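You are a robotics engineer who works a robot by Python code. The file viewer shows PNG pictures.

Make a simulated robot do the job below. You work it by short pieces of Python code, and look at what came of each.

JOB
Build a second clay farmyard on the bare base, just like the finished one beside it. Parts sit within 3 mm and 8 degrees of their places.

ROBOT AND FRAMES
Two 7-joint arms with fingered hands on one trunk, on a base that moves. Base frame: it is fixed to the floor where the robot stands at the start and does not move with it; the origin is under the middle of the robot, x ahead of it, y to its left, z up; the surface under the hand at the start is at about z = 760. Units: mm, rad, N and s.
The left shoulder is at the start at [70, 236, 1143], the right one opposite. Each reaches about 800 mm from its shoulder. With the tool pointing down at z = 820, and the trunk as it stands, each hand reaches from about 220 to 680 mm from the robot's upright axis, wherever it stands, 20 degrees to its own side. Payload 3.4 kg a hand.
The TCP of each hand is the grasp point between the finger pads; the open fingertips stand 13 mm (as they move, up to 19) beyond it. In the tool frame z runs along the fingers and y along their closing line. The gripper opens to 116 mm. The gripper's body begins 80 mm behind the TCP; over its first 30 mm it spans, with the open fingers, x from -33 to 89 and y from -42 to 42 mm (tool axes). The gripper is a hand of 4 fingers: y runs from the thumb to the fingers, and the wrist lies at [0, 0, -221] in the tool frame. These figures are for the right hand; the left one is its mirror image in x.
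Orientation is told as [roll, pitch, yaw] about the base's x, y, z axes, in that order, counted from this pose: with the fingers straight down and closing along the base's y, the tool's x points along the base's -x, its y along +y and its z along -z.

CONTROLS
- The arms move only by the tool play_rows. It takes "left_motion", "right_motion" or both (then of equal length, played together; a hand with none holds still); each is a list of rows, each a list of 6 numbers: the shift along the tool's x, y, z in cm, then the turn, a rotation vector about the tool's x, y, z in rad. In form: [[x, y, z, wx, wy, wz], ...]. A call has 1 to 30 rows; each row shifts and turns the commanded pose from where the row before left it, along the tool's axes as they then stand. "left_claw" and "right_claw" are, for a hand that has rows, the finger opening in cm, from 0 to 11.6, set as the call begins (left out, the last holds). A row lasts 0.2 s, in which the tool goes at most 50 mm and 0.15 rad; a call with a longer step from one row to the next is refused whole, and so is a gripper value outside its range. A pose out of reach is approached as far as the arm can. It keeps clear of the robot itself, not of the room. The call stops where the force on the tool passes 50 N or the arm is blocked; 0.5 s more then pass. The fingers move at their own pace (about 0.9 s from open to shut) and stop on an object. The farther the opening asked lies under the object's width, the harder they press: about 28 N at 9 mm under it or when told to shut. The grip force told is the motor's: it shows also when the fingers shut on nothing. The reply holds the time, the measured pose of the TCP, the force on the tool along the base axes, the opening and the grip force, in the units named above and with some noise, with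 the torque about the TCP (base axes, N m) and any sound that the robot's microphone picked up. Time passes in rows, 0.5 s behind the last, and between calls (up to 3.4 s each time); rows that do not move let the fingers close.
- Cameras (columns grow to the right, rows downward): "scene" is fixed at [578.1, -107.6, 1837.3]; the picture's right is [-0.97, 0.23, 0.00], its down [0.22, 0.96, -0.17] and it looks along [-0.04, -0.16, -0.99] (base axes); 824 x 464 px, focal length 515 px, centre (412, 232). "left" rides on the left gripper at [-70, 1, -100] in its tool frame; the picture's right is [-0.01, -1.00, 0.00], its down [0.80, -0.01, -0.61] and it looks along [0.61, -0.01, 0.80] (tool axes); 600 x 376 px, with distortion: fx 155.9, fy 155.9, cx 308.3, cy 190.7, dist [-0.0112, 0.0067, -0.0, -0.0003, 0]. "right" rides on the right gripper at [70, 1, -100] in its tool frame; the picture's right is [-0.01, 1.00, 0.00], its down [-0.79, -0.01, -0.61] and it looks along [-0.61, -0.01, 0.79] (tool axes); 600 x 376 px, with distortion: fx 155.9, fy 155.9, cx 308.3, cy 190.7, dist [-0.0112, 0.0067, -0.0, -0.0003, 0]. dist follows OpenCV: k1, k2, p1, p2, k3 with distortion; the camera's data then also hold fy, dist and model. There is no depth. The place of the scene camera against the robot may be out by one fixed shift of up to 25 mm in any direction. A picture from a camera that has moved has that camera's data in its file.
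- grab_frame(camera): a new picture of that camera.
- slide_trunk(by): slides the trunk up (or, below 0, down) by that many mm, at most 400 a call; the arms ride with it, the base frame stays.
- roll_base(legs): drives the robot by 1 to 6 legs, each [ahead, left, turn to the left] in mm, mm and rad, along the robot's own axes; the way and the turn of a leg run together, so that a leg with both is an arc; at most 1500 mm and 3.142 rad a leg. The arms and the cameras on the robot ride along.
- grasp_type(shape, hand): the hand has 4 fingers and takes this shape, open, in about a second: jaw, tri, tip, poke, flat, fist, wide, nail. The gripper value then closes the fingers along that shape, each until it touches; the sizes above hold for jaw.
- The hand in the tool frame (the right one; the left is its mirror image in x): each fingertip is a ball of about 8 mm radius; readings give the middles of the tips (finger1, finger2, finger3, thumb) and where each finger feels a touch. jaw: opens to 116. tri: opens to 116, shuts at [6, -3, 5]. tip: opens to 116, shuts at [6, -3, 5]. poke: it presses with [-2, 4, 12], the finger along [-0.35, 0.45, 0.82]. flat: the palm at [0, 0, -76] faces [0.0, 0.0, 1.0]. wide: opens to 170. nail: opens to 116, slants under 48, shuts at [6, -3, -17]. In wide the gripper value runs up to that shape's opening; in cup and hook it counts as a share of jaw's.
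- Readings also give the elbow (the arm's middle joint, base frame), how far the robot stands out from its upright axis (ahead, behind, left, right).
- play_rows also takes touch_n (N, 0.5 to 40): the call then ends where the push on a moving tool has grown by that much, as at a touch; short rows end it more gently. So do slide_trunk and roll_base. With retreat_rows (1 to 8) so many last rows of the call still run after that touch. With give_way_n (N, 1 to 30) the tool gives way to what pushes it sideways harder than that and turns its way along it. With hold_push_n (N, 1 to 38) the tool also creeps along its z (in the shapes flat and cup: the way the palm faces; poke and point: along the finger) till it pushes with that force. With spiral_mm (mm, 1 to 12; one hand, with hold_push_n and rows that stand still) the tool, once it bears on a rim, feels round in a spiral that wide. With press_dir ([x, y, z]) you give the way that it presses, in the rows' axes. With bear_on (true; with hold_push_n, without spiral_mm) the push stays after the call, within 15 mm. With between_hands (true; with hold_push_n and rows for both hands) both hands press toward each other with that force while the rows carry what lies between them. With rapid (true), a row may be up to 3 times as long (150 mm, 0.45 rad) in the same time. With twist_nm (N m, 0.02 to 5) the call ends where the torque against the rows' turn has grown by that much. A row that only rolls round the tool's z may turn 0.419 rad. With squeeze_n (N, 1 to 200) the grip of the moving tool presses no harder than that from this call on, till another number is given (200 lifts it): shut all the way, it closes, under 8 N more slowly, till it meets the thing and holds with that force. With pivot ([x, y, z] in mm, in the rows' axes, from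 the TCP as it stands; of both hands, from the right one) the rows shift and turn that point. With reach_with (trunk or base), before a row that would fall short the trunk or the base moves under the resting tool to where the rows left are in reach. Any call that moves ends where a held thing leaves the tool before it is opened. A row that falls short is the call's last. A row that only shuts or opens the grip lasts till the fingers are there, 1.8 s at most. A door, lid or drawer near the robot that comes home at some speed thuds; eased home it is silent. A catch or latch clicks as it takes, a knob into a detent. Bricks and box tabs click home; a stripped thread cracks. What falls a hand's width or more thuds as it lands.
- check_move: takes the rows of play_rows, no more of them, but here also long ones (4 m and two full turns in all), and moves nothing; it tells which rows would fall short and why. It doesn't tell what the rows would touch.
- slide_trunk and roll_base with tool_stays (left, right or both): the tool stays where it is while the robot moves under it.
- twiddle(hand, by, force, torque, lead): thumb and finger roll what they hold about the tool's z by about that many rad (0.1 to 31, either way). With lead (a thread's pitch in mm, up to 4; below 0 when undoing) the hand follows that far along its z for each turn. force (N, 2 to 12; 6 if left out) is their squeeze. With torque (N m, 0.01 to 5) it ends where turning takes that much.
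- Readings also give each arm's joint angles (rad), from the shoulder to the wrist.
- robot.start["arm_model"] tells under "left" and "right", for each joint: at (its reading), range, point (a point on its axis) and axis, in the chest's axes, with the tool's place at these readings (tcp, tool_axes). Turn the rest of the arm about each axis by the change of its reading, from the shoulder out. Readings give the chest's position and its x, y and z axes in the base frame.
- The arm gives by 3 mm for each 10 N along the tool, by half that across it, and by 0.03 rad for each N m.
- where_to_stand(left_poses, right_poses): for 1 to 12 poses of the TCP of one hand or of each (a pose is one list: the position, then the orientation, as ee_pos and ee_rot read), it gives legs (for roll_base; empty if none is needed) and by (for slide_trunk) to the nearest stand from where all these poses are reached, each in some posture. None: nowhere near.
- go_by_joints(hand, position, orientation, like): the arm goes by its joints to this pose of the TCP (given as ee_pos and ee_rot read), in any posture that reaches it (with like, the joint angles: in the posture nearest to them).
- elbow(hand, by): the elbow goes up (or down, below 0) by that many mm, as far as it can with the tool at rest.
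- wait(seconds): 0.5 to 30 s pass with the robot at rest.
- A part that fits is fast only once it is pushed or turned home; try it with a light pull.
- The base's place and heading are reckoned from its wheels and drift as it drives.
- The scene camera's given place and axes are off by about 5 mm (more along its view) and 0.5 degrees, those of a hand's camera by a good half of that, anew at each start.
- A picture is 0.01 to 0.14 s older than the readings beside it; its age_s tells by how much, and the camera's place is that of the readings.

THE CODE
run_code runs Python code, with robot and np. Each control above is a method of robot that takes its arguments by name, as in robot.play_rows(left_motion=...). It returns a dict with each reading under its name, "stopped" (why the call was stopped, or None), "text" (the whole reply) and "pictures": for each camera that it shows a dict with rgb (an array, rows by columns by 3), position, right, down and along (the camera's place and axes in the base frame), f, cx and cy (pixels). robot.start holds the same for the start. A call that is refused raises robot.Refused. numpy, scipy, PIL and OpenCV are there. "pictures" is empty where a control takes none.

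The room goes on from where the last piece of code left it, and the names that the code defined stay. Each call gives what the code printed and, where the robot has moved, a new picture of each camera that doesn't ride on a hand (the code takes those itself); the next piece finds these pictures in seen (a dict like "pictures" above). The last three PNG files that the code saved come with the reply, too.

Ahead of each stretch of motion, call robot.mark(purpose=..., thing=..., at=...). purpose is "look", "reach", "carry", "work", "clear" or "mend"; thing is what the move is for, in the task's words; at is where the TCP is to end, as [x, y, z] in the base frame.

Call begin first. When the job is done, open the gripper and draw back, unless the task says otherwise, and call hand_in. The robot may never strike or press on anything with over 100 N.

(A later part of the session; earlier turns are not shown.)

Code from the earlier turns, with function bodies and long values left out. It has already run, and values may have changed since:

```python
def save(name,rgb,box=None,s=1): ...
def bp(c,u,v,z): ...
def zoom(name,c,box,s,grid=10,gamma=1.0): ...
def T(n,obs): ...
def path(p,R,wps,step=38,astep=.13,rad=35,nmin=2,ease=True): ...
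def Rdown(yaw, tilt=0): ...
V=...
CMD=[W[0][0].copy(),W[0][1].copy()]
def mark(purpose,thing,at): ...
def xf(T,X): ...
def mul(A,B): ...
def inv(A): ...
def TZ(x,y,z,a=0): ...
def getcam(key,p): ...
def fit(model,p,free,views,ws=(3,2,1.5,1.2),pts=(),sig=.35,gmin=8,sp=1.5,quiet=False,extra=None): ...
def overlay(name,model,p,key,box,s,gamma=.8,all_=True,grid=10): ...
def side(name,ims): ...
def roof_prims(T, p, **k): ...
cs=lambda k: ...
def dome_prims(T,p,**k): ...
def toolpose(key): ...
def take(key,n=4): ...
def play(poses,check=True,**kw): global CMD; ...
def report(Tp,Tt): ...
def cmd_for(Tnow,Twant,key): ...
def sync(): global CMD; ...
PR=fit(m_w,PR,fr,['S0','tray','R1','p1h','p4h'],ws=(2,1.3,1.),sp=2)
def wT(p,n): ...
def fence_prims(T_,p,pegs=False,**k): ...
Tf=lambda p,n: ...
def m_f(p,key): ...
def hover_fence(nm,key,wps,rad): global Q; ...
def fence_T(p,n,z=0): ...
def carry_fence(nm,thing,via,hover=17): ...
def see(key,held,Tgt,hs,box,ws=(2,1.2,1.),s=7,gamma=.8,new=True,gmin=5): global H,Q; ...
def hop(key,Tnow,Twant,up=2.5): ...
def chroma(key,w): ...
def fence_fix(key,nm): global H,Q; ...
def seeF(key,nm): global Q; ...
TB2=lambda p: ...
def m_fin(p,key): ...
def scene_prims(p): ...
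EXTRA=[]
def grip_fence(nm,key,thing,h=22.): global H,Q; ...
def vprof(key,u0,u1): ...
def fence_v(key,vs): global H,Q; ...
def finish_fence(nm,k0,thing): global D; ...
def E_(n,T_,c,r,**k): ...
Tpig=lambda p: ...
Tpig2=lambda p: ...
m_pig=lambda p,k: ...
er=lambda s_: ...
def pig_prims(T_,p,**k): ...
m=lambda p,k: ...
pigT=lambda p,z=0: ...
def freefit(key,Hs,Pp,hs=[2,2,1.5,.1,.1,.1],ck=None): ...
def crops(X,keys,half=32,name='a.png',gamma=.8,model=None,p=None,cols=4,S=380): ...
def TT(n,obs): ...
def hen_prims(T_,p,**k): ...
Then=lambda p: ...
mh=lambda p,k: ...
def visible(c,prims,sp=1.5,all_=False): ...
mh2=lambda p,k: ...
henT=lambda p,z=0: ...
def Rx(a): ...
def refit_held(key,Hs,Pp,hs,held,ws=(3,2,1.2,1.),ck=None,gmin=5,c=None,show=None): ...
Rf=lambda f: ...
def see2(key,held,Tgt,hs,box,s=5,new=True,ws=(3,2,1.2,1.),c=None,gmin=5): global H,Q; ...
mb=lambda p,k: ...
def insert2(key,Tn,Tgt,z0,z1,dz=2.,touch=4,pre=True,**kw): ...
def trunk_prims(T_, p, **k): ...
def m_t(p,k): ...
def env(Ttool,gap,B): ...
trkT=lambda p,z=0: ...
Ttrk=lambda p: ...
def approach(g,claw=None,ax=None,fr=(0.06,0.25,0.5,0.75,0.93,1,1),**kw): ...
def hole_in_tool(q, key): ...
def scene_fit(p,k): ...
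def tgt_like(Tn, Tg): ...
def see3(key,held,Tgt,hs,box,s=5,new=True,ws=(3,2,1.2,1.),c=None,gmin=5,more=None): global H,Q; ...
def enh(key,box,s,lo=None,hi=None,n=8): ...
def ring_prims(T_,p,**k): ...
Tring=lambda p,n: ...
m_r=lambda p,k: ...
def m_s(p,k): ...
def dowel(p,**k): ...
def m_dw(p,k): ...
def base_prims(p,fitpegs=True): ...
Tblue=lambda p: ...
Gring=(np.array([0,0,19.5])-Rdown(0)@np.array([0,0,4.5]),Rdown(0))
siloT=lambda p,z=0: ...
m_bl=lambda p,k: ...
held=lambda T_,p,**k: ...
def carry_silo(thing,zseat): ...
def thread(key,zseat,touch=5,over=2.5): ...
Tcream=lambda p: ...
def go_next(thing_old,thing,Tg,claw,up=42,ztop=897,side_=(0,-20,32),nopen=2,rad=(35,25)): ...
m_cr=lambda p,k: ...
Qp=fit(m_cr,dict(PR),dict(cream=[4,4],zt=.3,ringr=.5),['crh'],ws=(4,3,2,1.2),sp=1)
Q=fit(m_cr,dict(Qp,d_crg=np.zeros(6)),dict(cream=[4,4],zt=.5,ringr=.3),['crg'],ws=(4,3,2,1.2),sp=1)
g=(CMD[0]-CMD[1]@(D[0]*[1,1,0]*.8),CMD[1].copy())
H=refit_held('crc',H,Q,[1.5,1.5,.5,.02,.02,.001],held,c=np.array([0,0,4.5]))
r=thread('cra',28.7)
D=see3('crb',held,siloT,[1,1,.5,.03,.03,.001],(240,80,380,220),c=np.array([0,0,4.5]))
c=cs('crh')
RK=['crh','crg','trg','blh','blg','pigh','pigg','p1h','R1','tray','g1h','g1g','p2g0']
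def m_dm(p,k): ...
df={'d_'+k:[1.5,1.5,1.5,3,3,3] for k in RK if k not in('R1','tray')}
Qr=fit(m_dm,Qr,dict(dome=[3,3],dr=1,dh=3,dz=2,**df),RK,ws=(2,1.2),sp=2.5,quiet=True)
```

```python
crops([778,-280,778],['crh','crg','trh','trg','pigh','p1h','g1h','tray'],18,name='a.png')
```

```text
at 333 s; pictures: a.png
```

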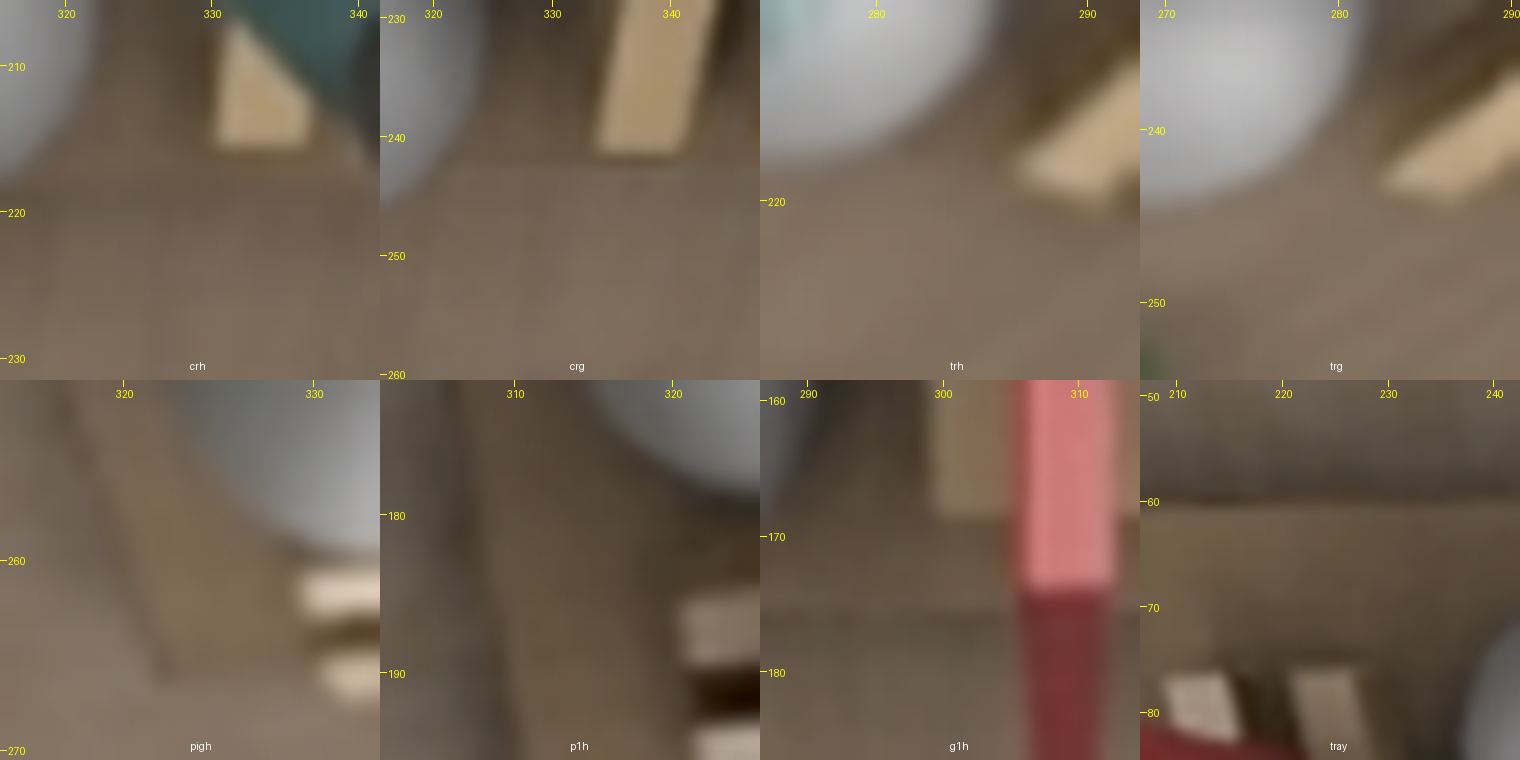

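```python
obs=[('crh',330.2,215.6),('crg',333.7,241.3),('trh',286.3,218.7),('trg',282.3,243.2),('pigh',329.3,260.6),('p1h',320.3,185.3),('g1h',299.3,168.3),('tray',226.7,75.7)]
X=T('rail',[(getcam(k,Qr),u,v) for k,u,v in obs])
print('across',(X[:2]-Qr['dome'])@np.array([np.cos(.13),np.sin(.13)]),'along',(X[:2]-Qr['dome'])@np.array([-np.sin(.13),np.cos(.13)]),'height',X[2]-PR['zt'])
```

```text
rail [ 777.13 -271.33  779.17] [[-0.4, -0.1], [-0.5, -0.2], [0.6, -0.2], [-0.2, -0.4], [-0.1, 0.5], [0.0, 0.3], [0.0, 0.4], [-0.1, -0.0]]
across 31.663958445916965 along -13.330805878888818 height 11.469147212882604
at 333 s; pictures: none, as the robot has not moved
```

```python
for k in('dome','dr','dh','dz'): PR[k]=np.array(Qr[k])
Tdome=lambda p:TZ(p['dome'][0],p['dome'][1],p['zt'],.13)
Gdome=(np.array([0,0,9.3])-Rdown(0)@np.array([0,0,4.5]),Rdown(0))
go_next('cream silo ring','silo dome',mul(Tdome(PR),Gdome),3.4,up=40,ztop=897,side_=(3,-14,36))
take('doh')
m_do=lambda p,k:dome_prims(Tdome(p),p)
Q=fit(m_do,dict(PR),dict(dome=[4,4],zt=.5),['doh'],ws=(4,3,2,1.2),sp=1,gmin=4)
box=(250,100,370,220)
side('a.png',[zoom(None,V['doh'],box,6),overlay(None,m_do,Q,'doh',box,6)])
save('b.png',V['doh']['rgb'],None,2)
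```

```text
[[806.0, -542.0, 842.0], [805.0, -538.0, 880.0], [800.0, -512.0, 895.0], [794.0, -489.0, 893.0], [790.0, -468.0, 891.0], [785.0, -447.0, 890.0], [780.0, -426.0, 888.0], [776.0, -405.0, 887.0], [771.0, -384.0, 885.0], [766.0, -363.0, 884.0], [762.0, -342.0, 882.0], [757.0, -321.0, 880.0], [752.0, -301.0, 879.0], [746.0, -272.0, 859.0], [745.0, -265.0, 833.0], [744.0, -262.0, 822.0]]
t 335.1 pos [808.0, -540.9, 822.4] F [-0.4, 0.59, 0.78] T [0.0, 0.01, 0.0] gap 35.1 grip 0.0 q [2.35 1.72 1.01 0.79 1.51 1.39 2.16]  
t 338.9 pos [743.6, -263.5, 819.8] F [0.9, 1.0, -0.4] T [-0.02, 0.04, -0.03] gap 34.8 grip 0.1 q [2.29 0.85 1.83 1.62 0.98 0.81 0.93]  
doh tool-cmd [-2.63 -3.21 -1.56] [-1.11 -3.59  1.48] tips [[18.7, 24.9, 5.2], [-20.0, 25.6, 4.5], [-19.6, -25.3, 3.2], [19.3, -25.6, 3.6]] None
   dome [742.756, -262.34] +- [0.13, 0.07]
   zt 768.886 +- 0.25
   {'doh': (158, 0.39)}
at 339 s; pictures: scene, a.png, b.png
```

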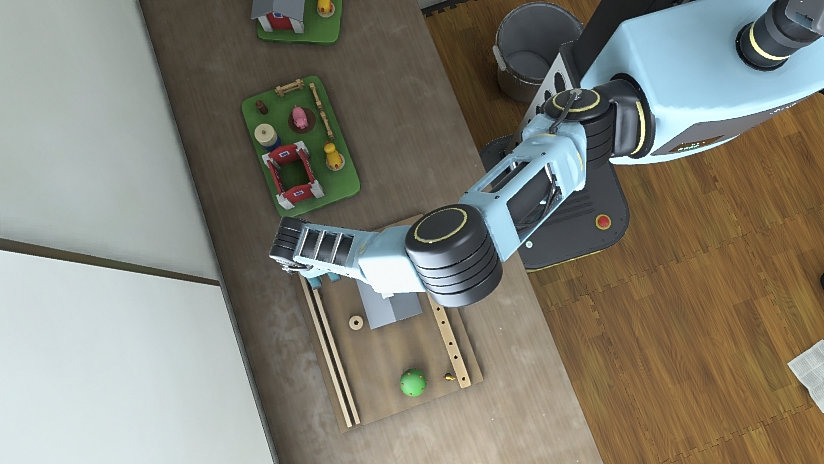

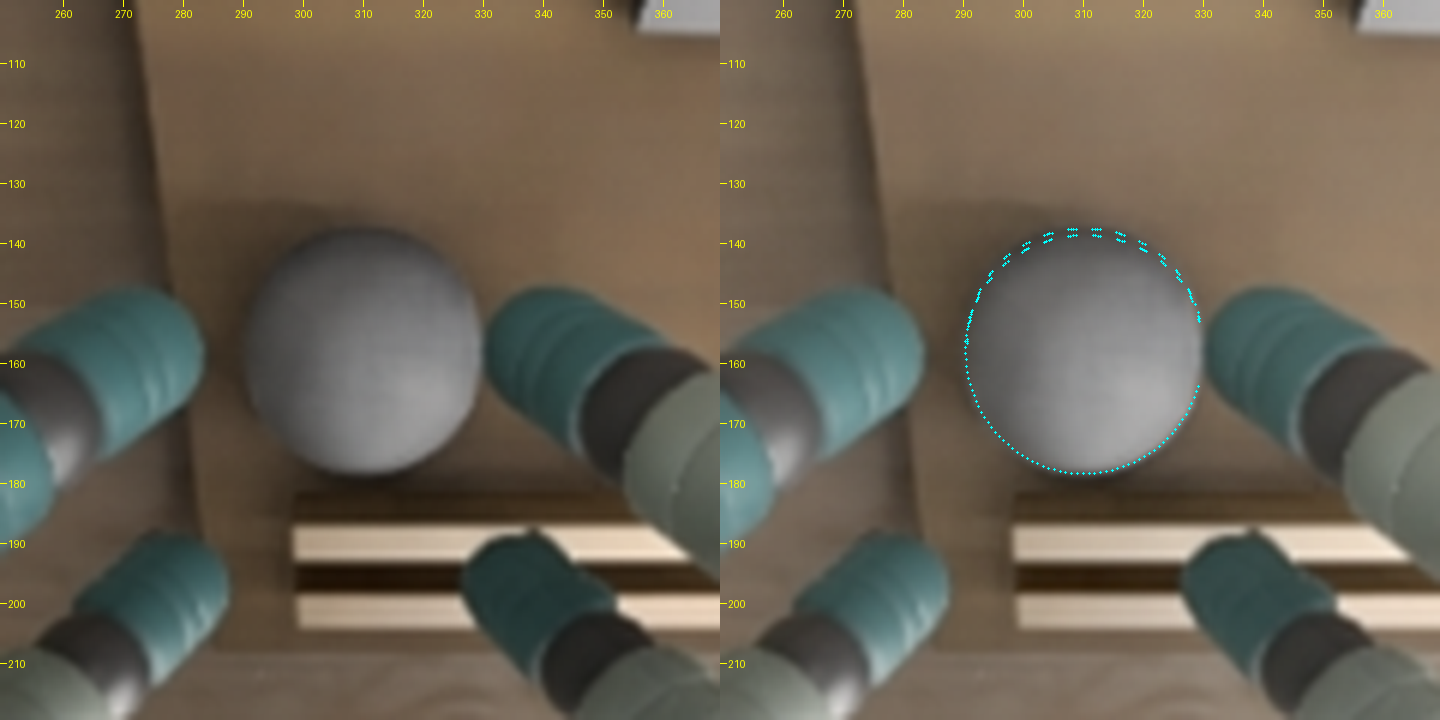

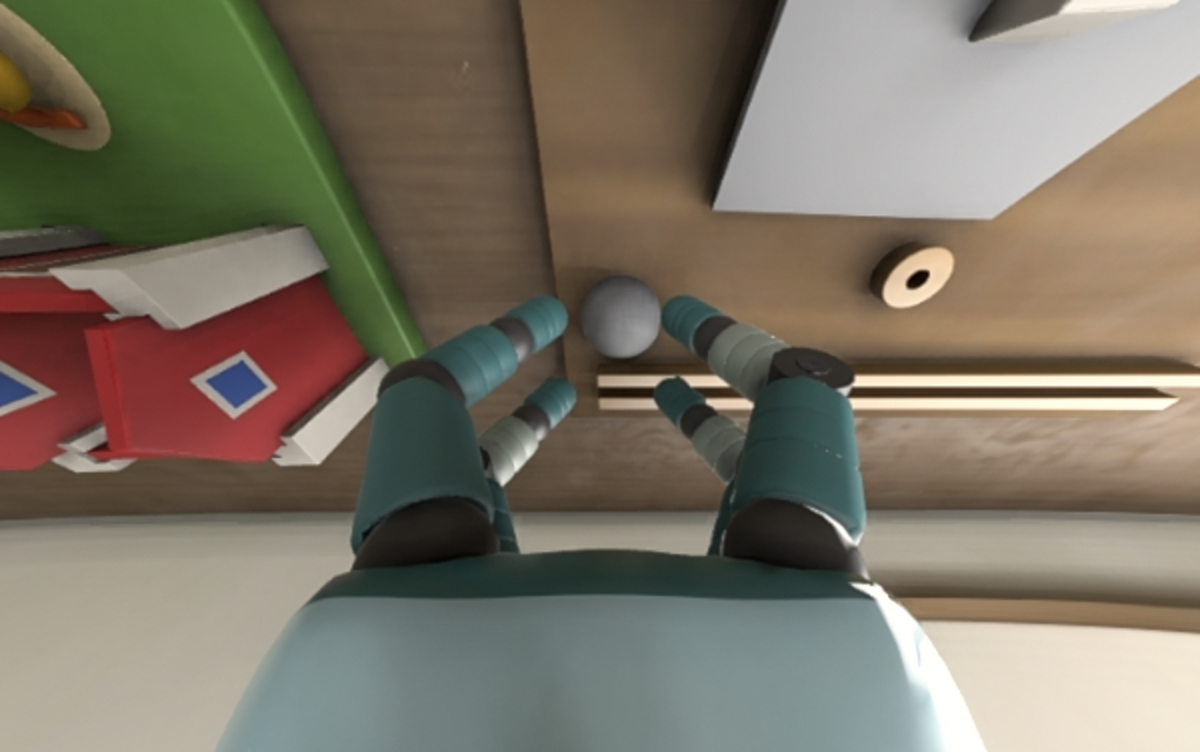

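```python
Qp=fit(m_do,dict(PR,zt=768.1),dict(dome=[4,4],dr=.4),['doh'],ws=(3,2,1.2),sp=1,gmin=4)
g=cmd_for(toolpose('doh'),mul(Tdome(Qp),Gdome),'doh'); print(g[0],CMD[0])
mark('reach','silo dome',g[0])
r=approach(g,ax=[0,0,-1],fr=(.1,.22,.35,.48,.6,.72,.84,.93,.98,1,1),touch_n=3)
if r['stopped']: CMD[1]=g[1].copy(); sync()
take('dog')
Q=fit(m_do,dict(Qp,d_dog=np.zeros(6)),dict(dome=[4,4],zt=.5),['dog'],ws=(4,3,2,1.2),sp=1,gmin=4)
box=(250,120,370,240)
side('a.png',[zoom(None,V['dog'],box,6,gamma=.7),overlay(None,m_do,Q,'dog',box,6)])
D=report(toolpose('dog'),mul(Tdome(Q),Gdome)); print(toolpose('dog')[0])
```

```text
dome [743.172, -262.28] +- [0.06, 0.06]
   dr 20.508 +- 0.0454
   {'doh': (158, 0.39)}
[ 745.81 -259.08  783.45] [ 744.01 -262.22  821.5 ]
t 341.3 pos [745.5, -260.1, 782.2] F [0.6, -0.9, 1.2] T [0.01, 0.03, 0.01] gap 34.8 grip 0.1 q [2.24 0.94 1.94 1.55 0.97 0.73 0.95]  
dog tool-cmd [-1.7  -2.24 -1.42] [ 0.19 -5.35  2.39] tips [[18.7, 24.9, 5.2], [-20.0, 25.6, 4.5], [-19.6, -25.3, 3.2], [19.3, -25.6, 3.6]] [[19.3, 27.5, 13.6], None, None, None]
   dome [742.9, -262.65] +- [0.12, 0.05]
   zt 769.602 +- 0.16
   {'dog': (189, 0.33)}
part in target frame: pos [-1.37  1.16  1.37] rot deg [-0.06 -0.11 -0.05]
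[ 744.11 -261.32  782.03]
at 341 s; pictures: scene, a.png
```

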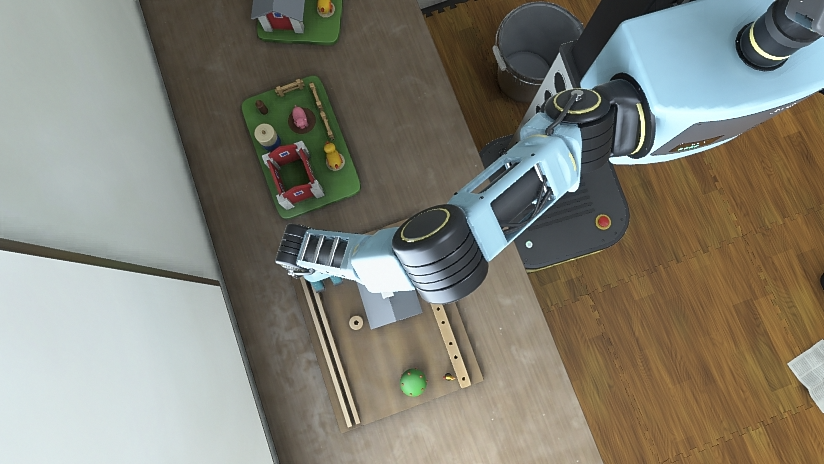

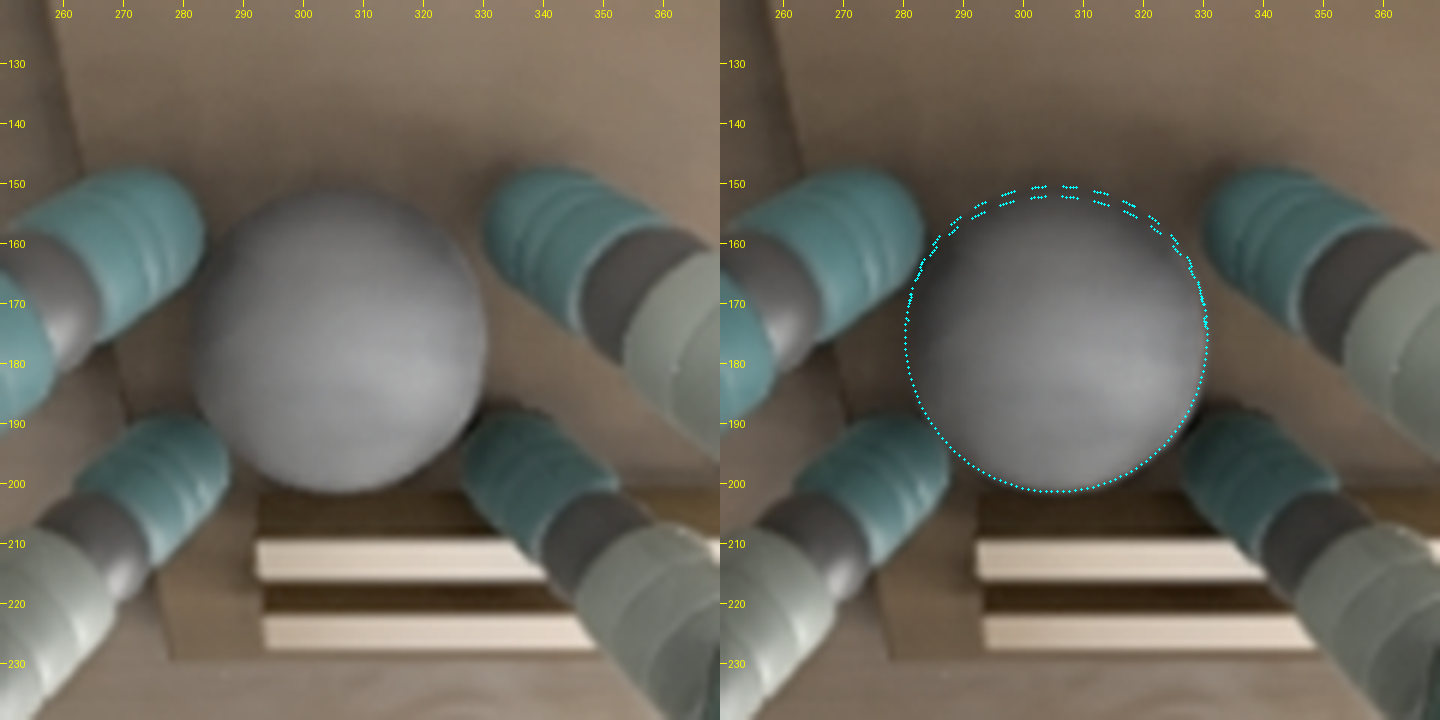

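```python
g=(CMD[0]+CMD[1]@np.array([1.0,-.8,-.4]),CMD[1].copy())
r=play([g]*6,check=False,right_claw=0,squeeze_n=8)
take('doc')
held=lambda T_,p,**k:dome_prims(T_,p,**k)
H=mul(inv(toolpose('doc')),Tdome(Q))
H=refit_held('doc',H,Q,[1.5,1.5,.5,.001,.001,.001],held,c=np.array([0,0,4.5]),show=(box,6),gmin=4)
print(H[0])
```

```text
t 342.7 pos [745.6, -260.7, 783.0] F [0.01, 0.26, 0.59] T [0.0, -0.04, -0.03] gap 20.8 grip 8.4 q [2.24 0.94 1.94 1.55 0.98 0.73 0.95]  
doc tool-cmd [-2.17 -2.18 -0.84] [-1.21 -3.75  2.19] tips [[19.1, 16.8, 4.5], [-18.3, 17.2, 4.5], [-18.1, -16.2, 3.9], [19.3, -16.9, 4.6]] [[14.8, 12.9, 4.3], [-14.3, 12.7, 4.2], [-14.0, -13.5, 4.5], [13.6, -12.9, 3.4]]
   hh [0.527, 0.218, -1.055, 0.0, -0.0, -0.0] +- [0.17, 0.05, 0.19, 0.0, 0.0, 0.0]
   {'doc': (137, 0.32)}
[ 0.44 -0.27 12.35]
at 343 s; pictures: scene, a.png
```

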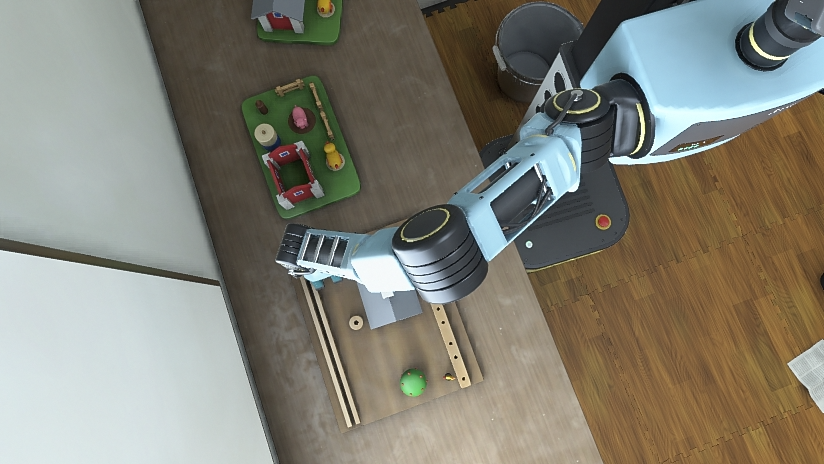

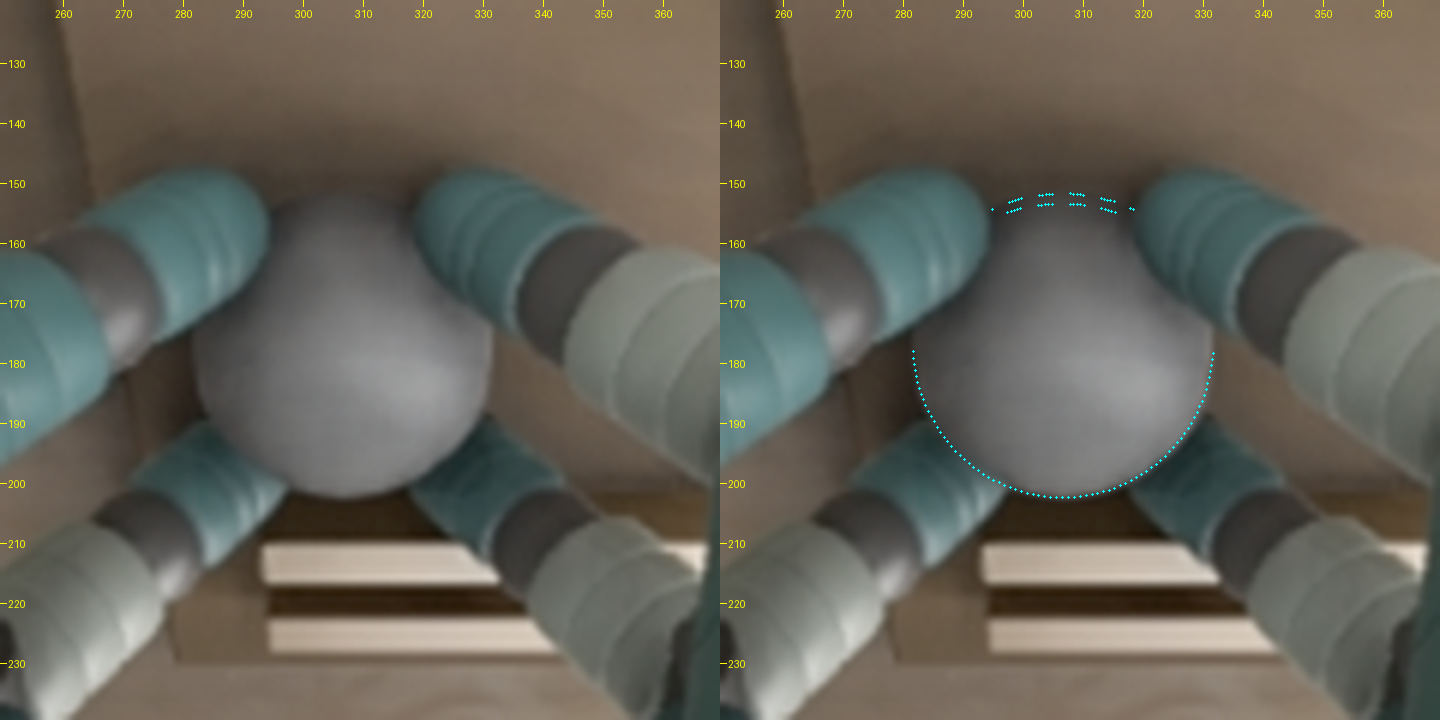

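```python
H=(np.array([0.1,-0.1,13.2]),H[1])
carry_silo('silo dome',57.3)
D=see3('doa',held,siloT,None,(240,80,380,220),c=np.array([0,0,4.5]))
Hf=refit_held('doa',H,Q,[1,1,.3,.001,.001,.001],held,c=np.array([0,0,4.5]),gmin=4); print(Hf[0])
side('b.png',[zoom(None,V[k],(270,135,345,210),8,gamma=.7) for k in('doc','doa')])
```

```text
[[745.0, -260.0, 805.0], [746.0, -264.0, 844.0], [752.0, -292.0, 863.0], [757.0, -313.0, 868.0], [762.0, -334.0, 873.0], [767.0, -356.0, 878.0], [772.0, -380.0, 883.0], [777.0, -403.0, 886.0], [782.0, -426.0, 889.0], [788.0, -450.0, 890.0], [793.0, -475.0, 890.0], [799.0, -501.0, 891.0], [805.0, -527.0, 891.0], [808.0, -541.0, 872.0], [808.0, -541.0, 860.0]]
t 346.3 pos [809.3, -540.3, 860.1] F [-0.8, -0.2, 0.1] T [0.02, -0.01, -0.01] gap 20.7 grip 8.3 q [2.28 1.61 1.05 0.91 1.47 1.4  2.13]  
doa tool-cmd [ 0.01 -0.69 -1.65] [-3.66  0.79  2.62] tips [[19.2, 16.3, 3.9], [-19.6, 16.2, 3.7], [-18.1, -16.2, 3.9], [19.2, -15.0, 3.6]] [[14.8, 11.5, 4.2], [-13.8, 13.3, 4.4], [-13.3, -13.1, 5.1], [15.0, -12.4, 4.6]]
   B [767.703, -448.582, 771.854, 0.154] +- [0.0262, 0.0197, 0.0417, 0.0003]
   {'doa': (1301, 0.48)}
part in target frame: pos [-0.26  1.42 73.3 ] rot deg [-0.08 -0.2   0.2 ]
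   hh [0.542, -0.203, -0.786, -0.0, -0.0, -0.0] +- [0.12, 0.06, 0.16, 0.0, 0.0, 0.0]
   {'doa': (116, 0.26)}
[ 0.64 -0.3  12.41]
at 346 s; pictures: scene, a.png, b.png
```

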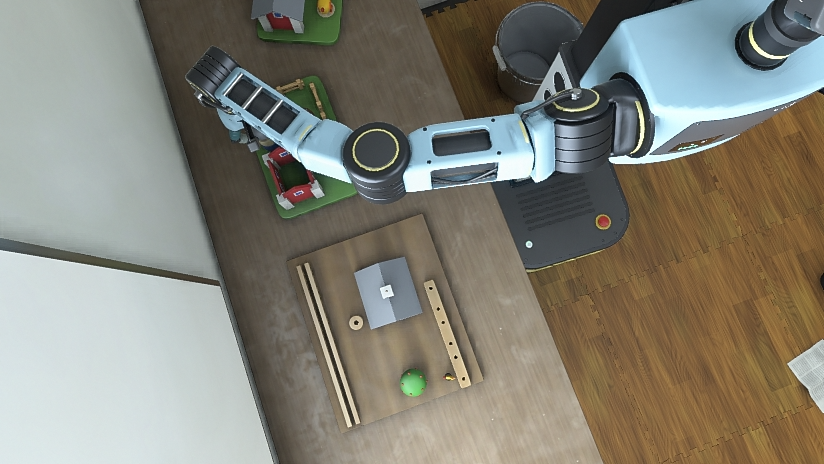

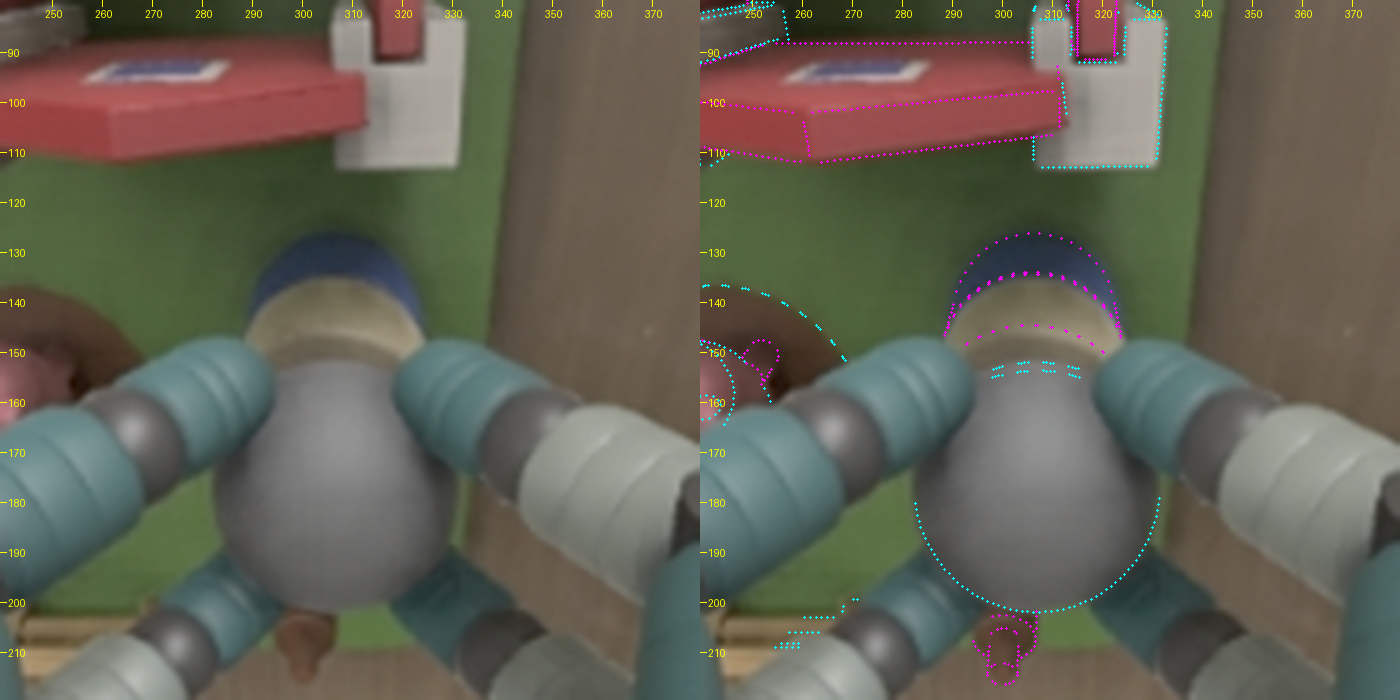

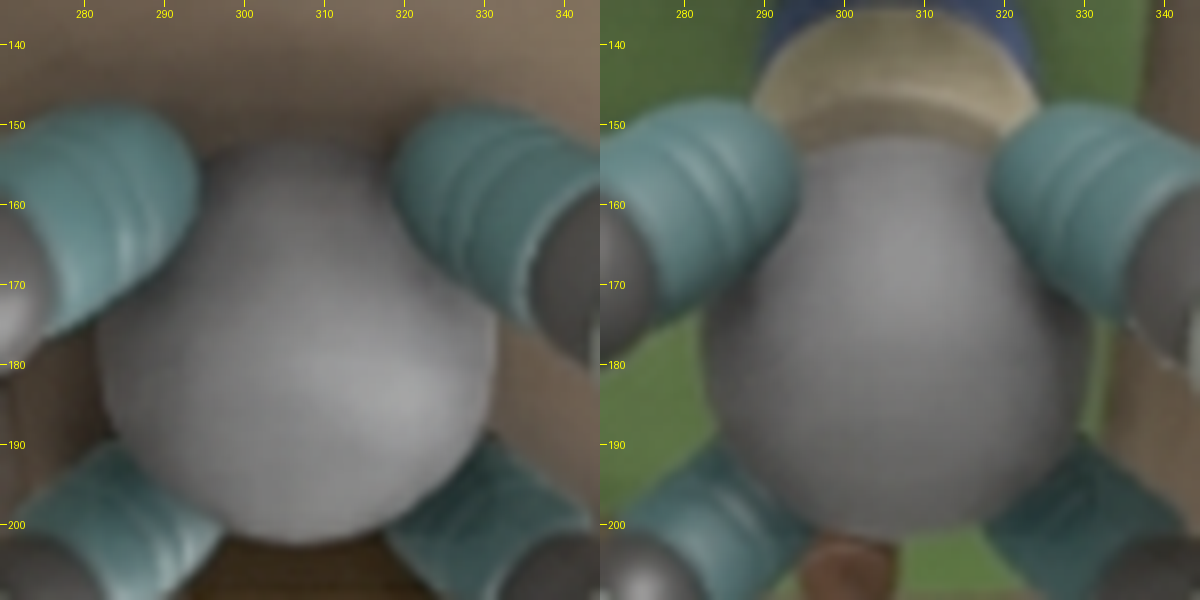

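```python
Tn=mul(toolpose('doa'),H); g=cmd_for(Tn,tgt_like(Tn,siloT(Q,70)),'doa')
zs=[70,70,68.5,67,65.5,64,62,60,58.3,56.7,55.2,54]
r=play([(g[0]+[0,0,z-70],g[1]) for z in zs],touch_n=5)
if r['stopped']: CMD[1]=g[1].copy(); sync()
D=see3('dob',held,siloT,None,(240,80,380,220),c=np.array([0,0,4.5]))
Hf=refit_held('dob',H,Q,[1,1,1,.001,.001,.001],held,c=np.array([0,0,4.5]),gmin=4); print(Hf[0])
```

```text
t 349.4 pos [809.0, -541.3, 843.1] F [1.7, -1.6, 4.0] T [0.0, 0.01, -0.01] gap 20.6 grip 7.9 q [2.3  1.63 1.07 0.89 1.46 1.37 2.13]  {'heard': 'snap'}
dob tool-cmd [-0.25 -0.69  3.49] [-1.64 -1.91  2.84] tips [[19.2, 16.3, 3.9], [-19.2, 16.0, 3.1], [-18.1, -16.2, 3.9], [19.2, -15.0, 3.6]] [[15.0, 12.3, 3.9], [-14.8, 13.4, 4.4], [-13.3, -12.5, 4.2], [14.0, -13.4, 4.5]]
   B [767.42, -448.014, 774.182, 0.154] +- [0.0237, 0.0171, 0.0333, 0.0002]
   {'dob': (1387, 0.49)}
part in target frame: pos [ 0.55 -0.01 56.81] rot deg [0.17 0.09 0.22]
   hh [0.747, 0.03, -1.733, 0.0, 0.0, -0.0] +- [0.11, 0.06, 0.16, 0.0, 0.0, 0.0]
   {'dob': (134, 0.23)}
[ 0.85 -0.07 11.47]
at 349 s; pictures: scene, a.png
```

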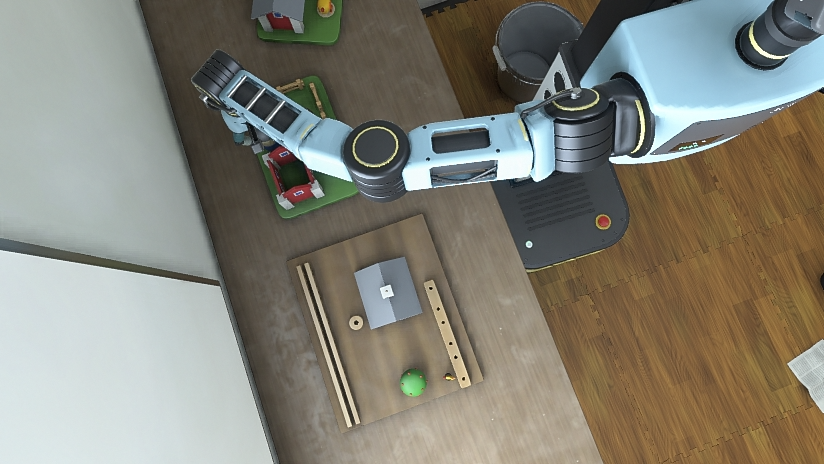

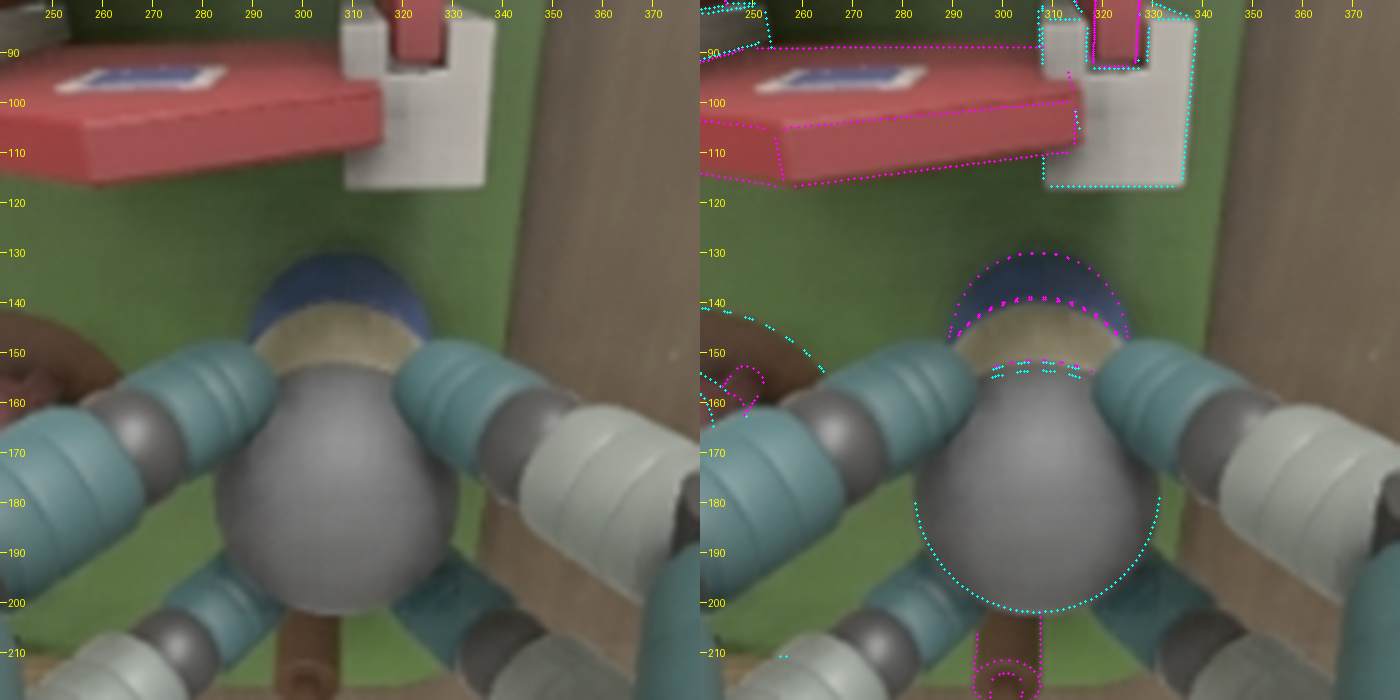

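```python
mark('work','silo dome',CMD[0]+[0,0,4])
c0=CMD[0].copy()
r=play([(c0+[0,0,d],CMD[1]) for d in(1.5,3,4.5,4.5,4.5)],check=False)
take('dop')
Hf=refit_held('dop',H,Q,[1,1,1,.001,.001,.001],held,c=np.array([0,0,4.5]),gmin=4); print(Hf[0])
side('b.png',[zoom(None,V[k],(270,120,345,210),8,gamma=.7) for k in('dob','dop')])
```

```text
t 351.0 pos [809.1, -540.7, 843.4] F [0.26, -0.42, -4.36] T [-0.01, 0.0, 0.0] gap 20.6 grip 8.0 q [2.3  1.63 1.07 0.9  1.46 1.37 2.12]  
dop tool-cmd [ 0.72 -0.32 -1.48] [-0.9   0.13  2.47] tips [[19.2, 16.3, 3.9], [-19.2, 16.0, 3.1], [-18.1, -16.2, 3.9], [19.2, -15.0, 3.6]] [[15.0, 12.6, 3.6], [-14.1, 13.1, 3.8], [-13.7, -11.4, 3.9], [14.2, -12.8, 3.4]]
   hh [0.761, -0.057, -1.135, -0.0, 0.0, -0.0] +- [0.11, 0.06, 0.17, 0.0, 0.0, 0.0]
   {'dop': (138, 0.26)}
[ 0.86 -0.16 12.06]
at 351 s; pictures: scene, b.png
```

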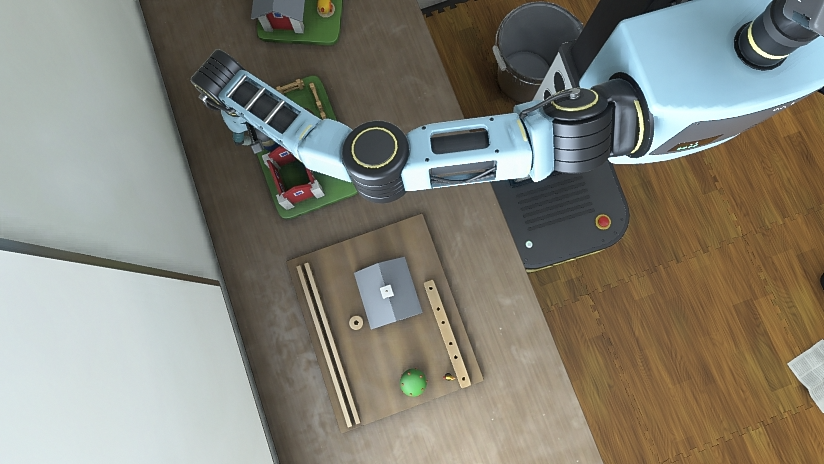

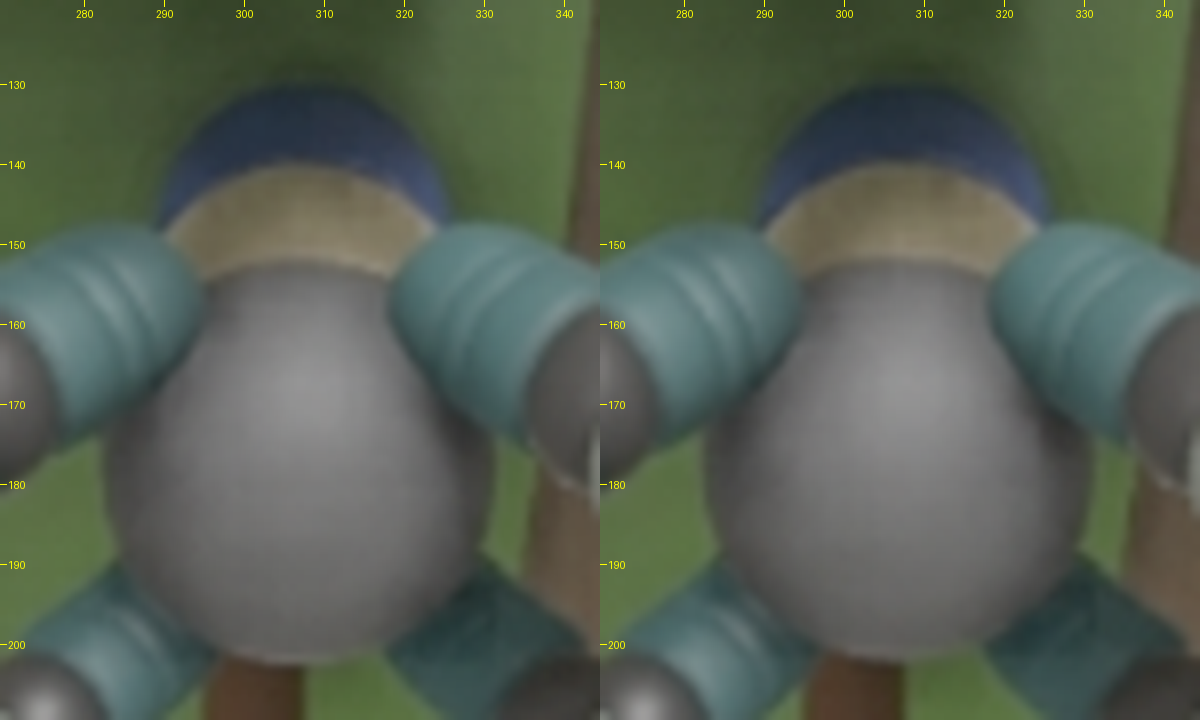

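```python
EXTRA.append(lambda p:dome_prims(siloT(p,57.3),p,fit=False))
p0=CMD[0].copy(); R0=CMD[1].copy()
mark('clear','silo dome',np.r_[p0[:2],880])
play([(p0-[0,0,1.5],R0),(p0-[0,0,1.5],R0),(p0+[0,0,8],R0),(p0+[0,0,24],R0),(p0+[-4,0,36],R0)],right_claw=3.4)
Rp=Rdown(-1.416)
Xp=xf(pigT(PR),[-1.5,0,41.])
Tp=(Xp-Rp@np.array([19,0,4.]),Rp)
gp=cmd_for(toolpose('dop'),(Tp[0]+[0,0,10],Rp),'dop'); print(gp[0],Tp[0])
mark('reach','pig',Tp[0])
poses=path(CMD[0],CMD[1],[(np.r_[gp[0][:2],884],gp[1]),gp],34,.13,[22]); print([p[0].round().tolist() for p in poses])
play(poses+[poses[-1]],right_claw=0)
held0=lambda T_,p,**k:[]
H=(np.array([19,0,4.]),np.eye(3))
D=see3('pgp',held0,lambda p:mul(pigT(p),TZ(-1.5,0,41)),None,(230,80,390,240))
```

```text
t 352.7 pos [803.8, -540.5, 879.8] F [-0.1, -0.5, 0.3] T [0.01, -0.04, 0.02] gap 34.7 grip 0.1 q [2.25 1.58 1.03 0.97 1.5  1.45 2.09]  
[ 738.1  -594.92  829.78] [ 738.81 -595.24  818.3 ]
[[792.0, -550.0, 882.0], [769.0, -569.0, 883.0], [747.0, -588.0, 882.0], [738.0, -595.0, 857.0], [738.0, -595.0, 839.0], [738.0, -595.0, 830.0]]
t 354.6 pos [739.8, -596.3, 828.5] F [0.5, -0.5, 0.1] T [-0.01, 0.01, -0.02] gap 0.0 grip 7.7 q [2.29 1.65 1.09 1.16 1.53 1.33 1.84]  
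pgp tool-cmd [ 0.38 -2.32 -1.63] [ 0.27 -2.57  8.29] tips [[19.8, 8.5, 4.5], [-19.2, 4.9, 4.8], [-19.4, -7.6, 5.1], [19.0, -5.2, 4.7]] None
   B [769.126, -447.603, 773.691, 0.151] +- [0.0214, 0.0116, 0.0444, 0.0002]
   {'pgp': (1253, 0.57)}
part in target frame: pos [-2.84  0.94  9.47] rot deg [179.83   0.9    0.07]
at 355 s; pictures: scene, a.png
```

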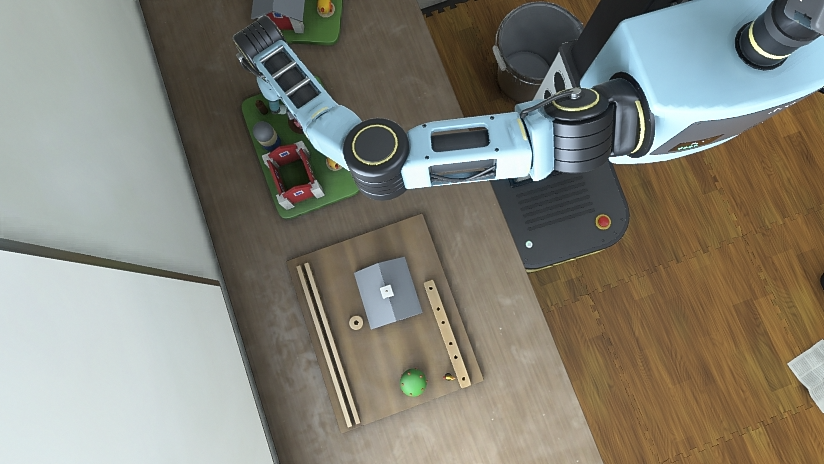

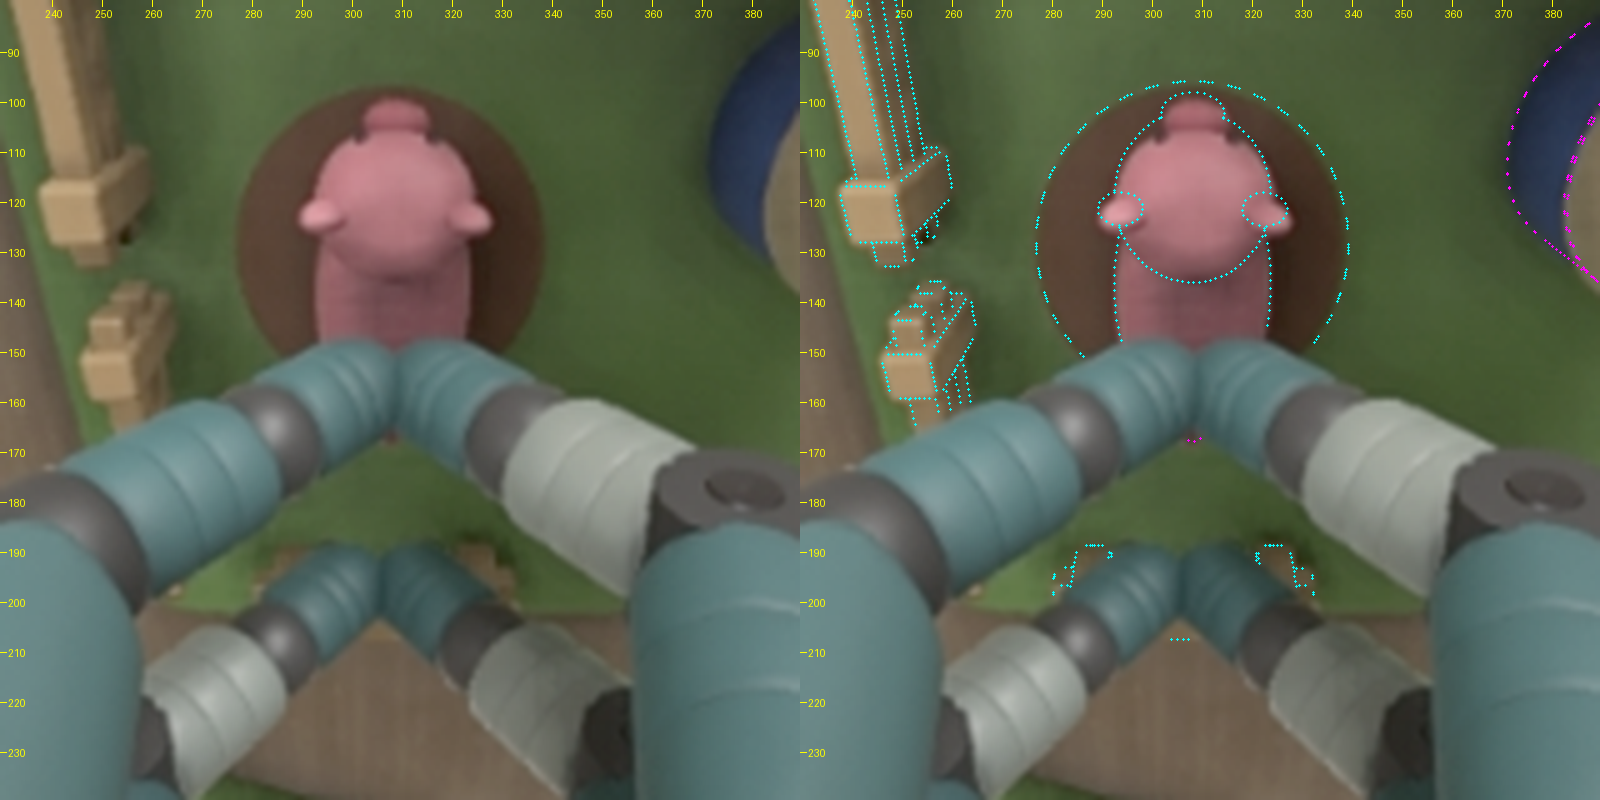

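```python
p1=CMD[0]+CMD[1]@np.array([2.2,0,0]); R1_=CMD[1].copy()
mark('work','pig',p1-[0,0,11])
r=play([(p1-[0,0,d],R1_) for d in(2,5,7.5,9,10.5,12,13.5,15,16.5,18)],touch_n=6.5)
if r['stopped']: sync()
D=see3('pgq',held0,lambda p:mul(pigT(p),TZ(-1.5,0,41)),None,(230,80,390,240))
print(r['right_touch'])
```

```text
t 357.0 pos [738.7, -594.8, 819.0] F [0.0, 0.7, 3.5] T [0.04, 0.01, 0.05] gap 0.0 grip 8.1 q [2.31 1.66 1.1  1.15 1.52 1.31 1.84] STOPPED stopped in row 9 (right hand): the force on the tool changed by as much as was asked; the commanded pose now lies on the row's line, as far along as the tool got {'stopped in row 9 (right hand)': "the force on the tool changed by as much as was asked; the commanded pose now lies on the row's line, as far along as the tool got"}
   sync [ 1.17 -0.97  7.22]
pgq tool-cmd [-0.9  -0.83 -0.08] [ 2.18 -3.16  8.25] tips [[19.1, 7.6, 4.5], [-18.9, 4.4, 4.8], [-18.6, -7.2, 4.5], [19.2, -4.4, 5.2]] None
   B [768.892, -447.769, 773.931, 0.151] +- [0.0184, 0.0092, 0.0357, 0.0002]
   {'pgq': (1317, 0.6)}
part in target frame: pos [0.06 0.81 0.04] rot deg [179.78   0.82   0.23]
Traceback (most recent call last):
  File "code168", line 6, in <module>
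    print(r['right_touch'])
          ~^^^^^^^^^^^^^^^
KeyError: 'right_touch'
at 357 s; pictures: scene, a.png
```

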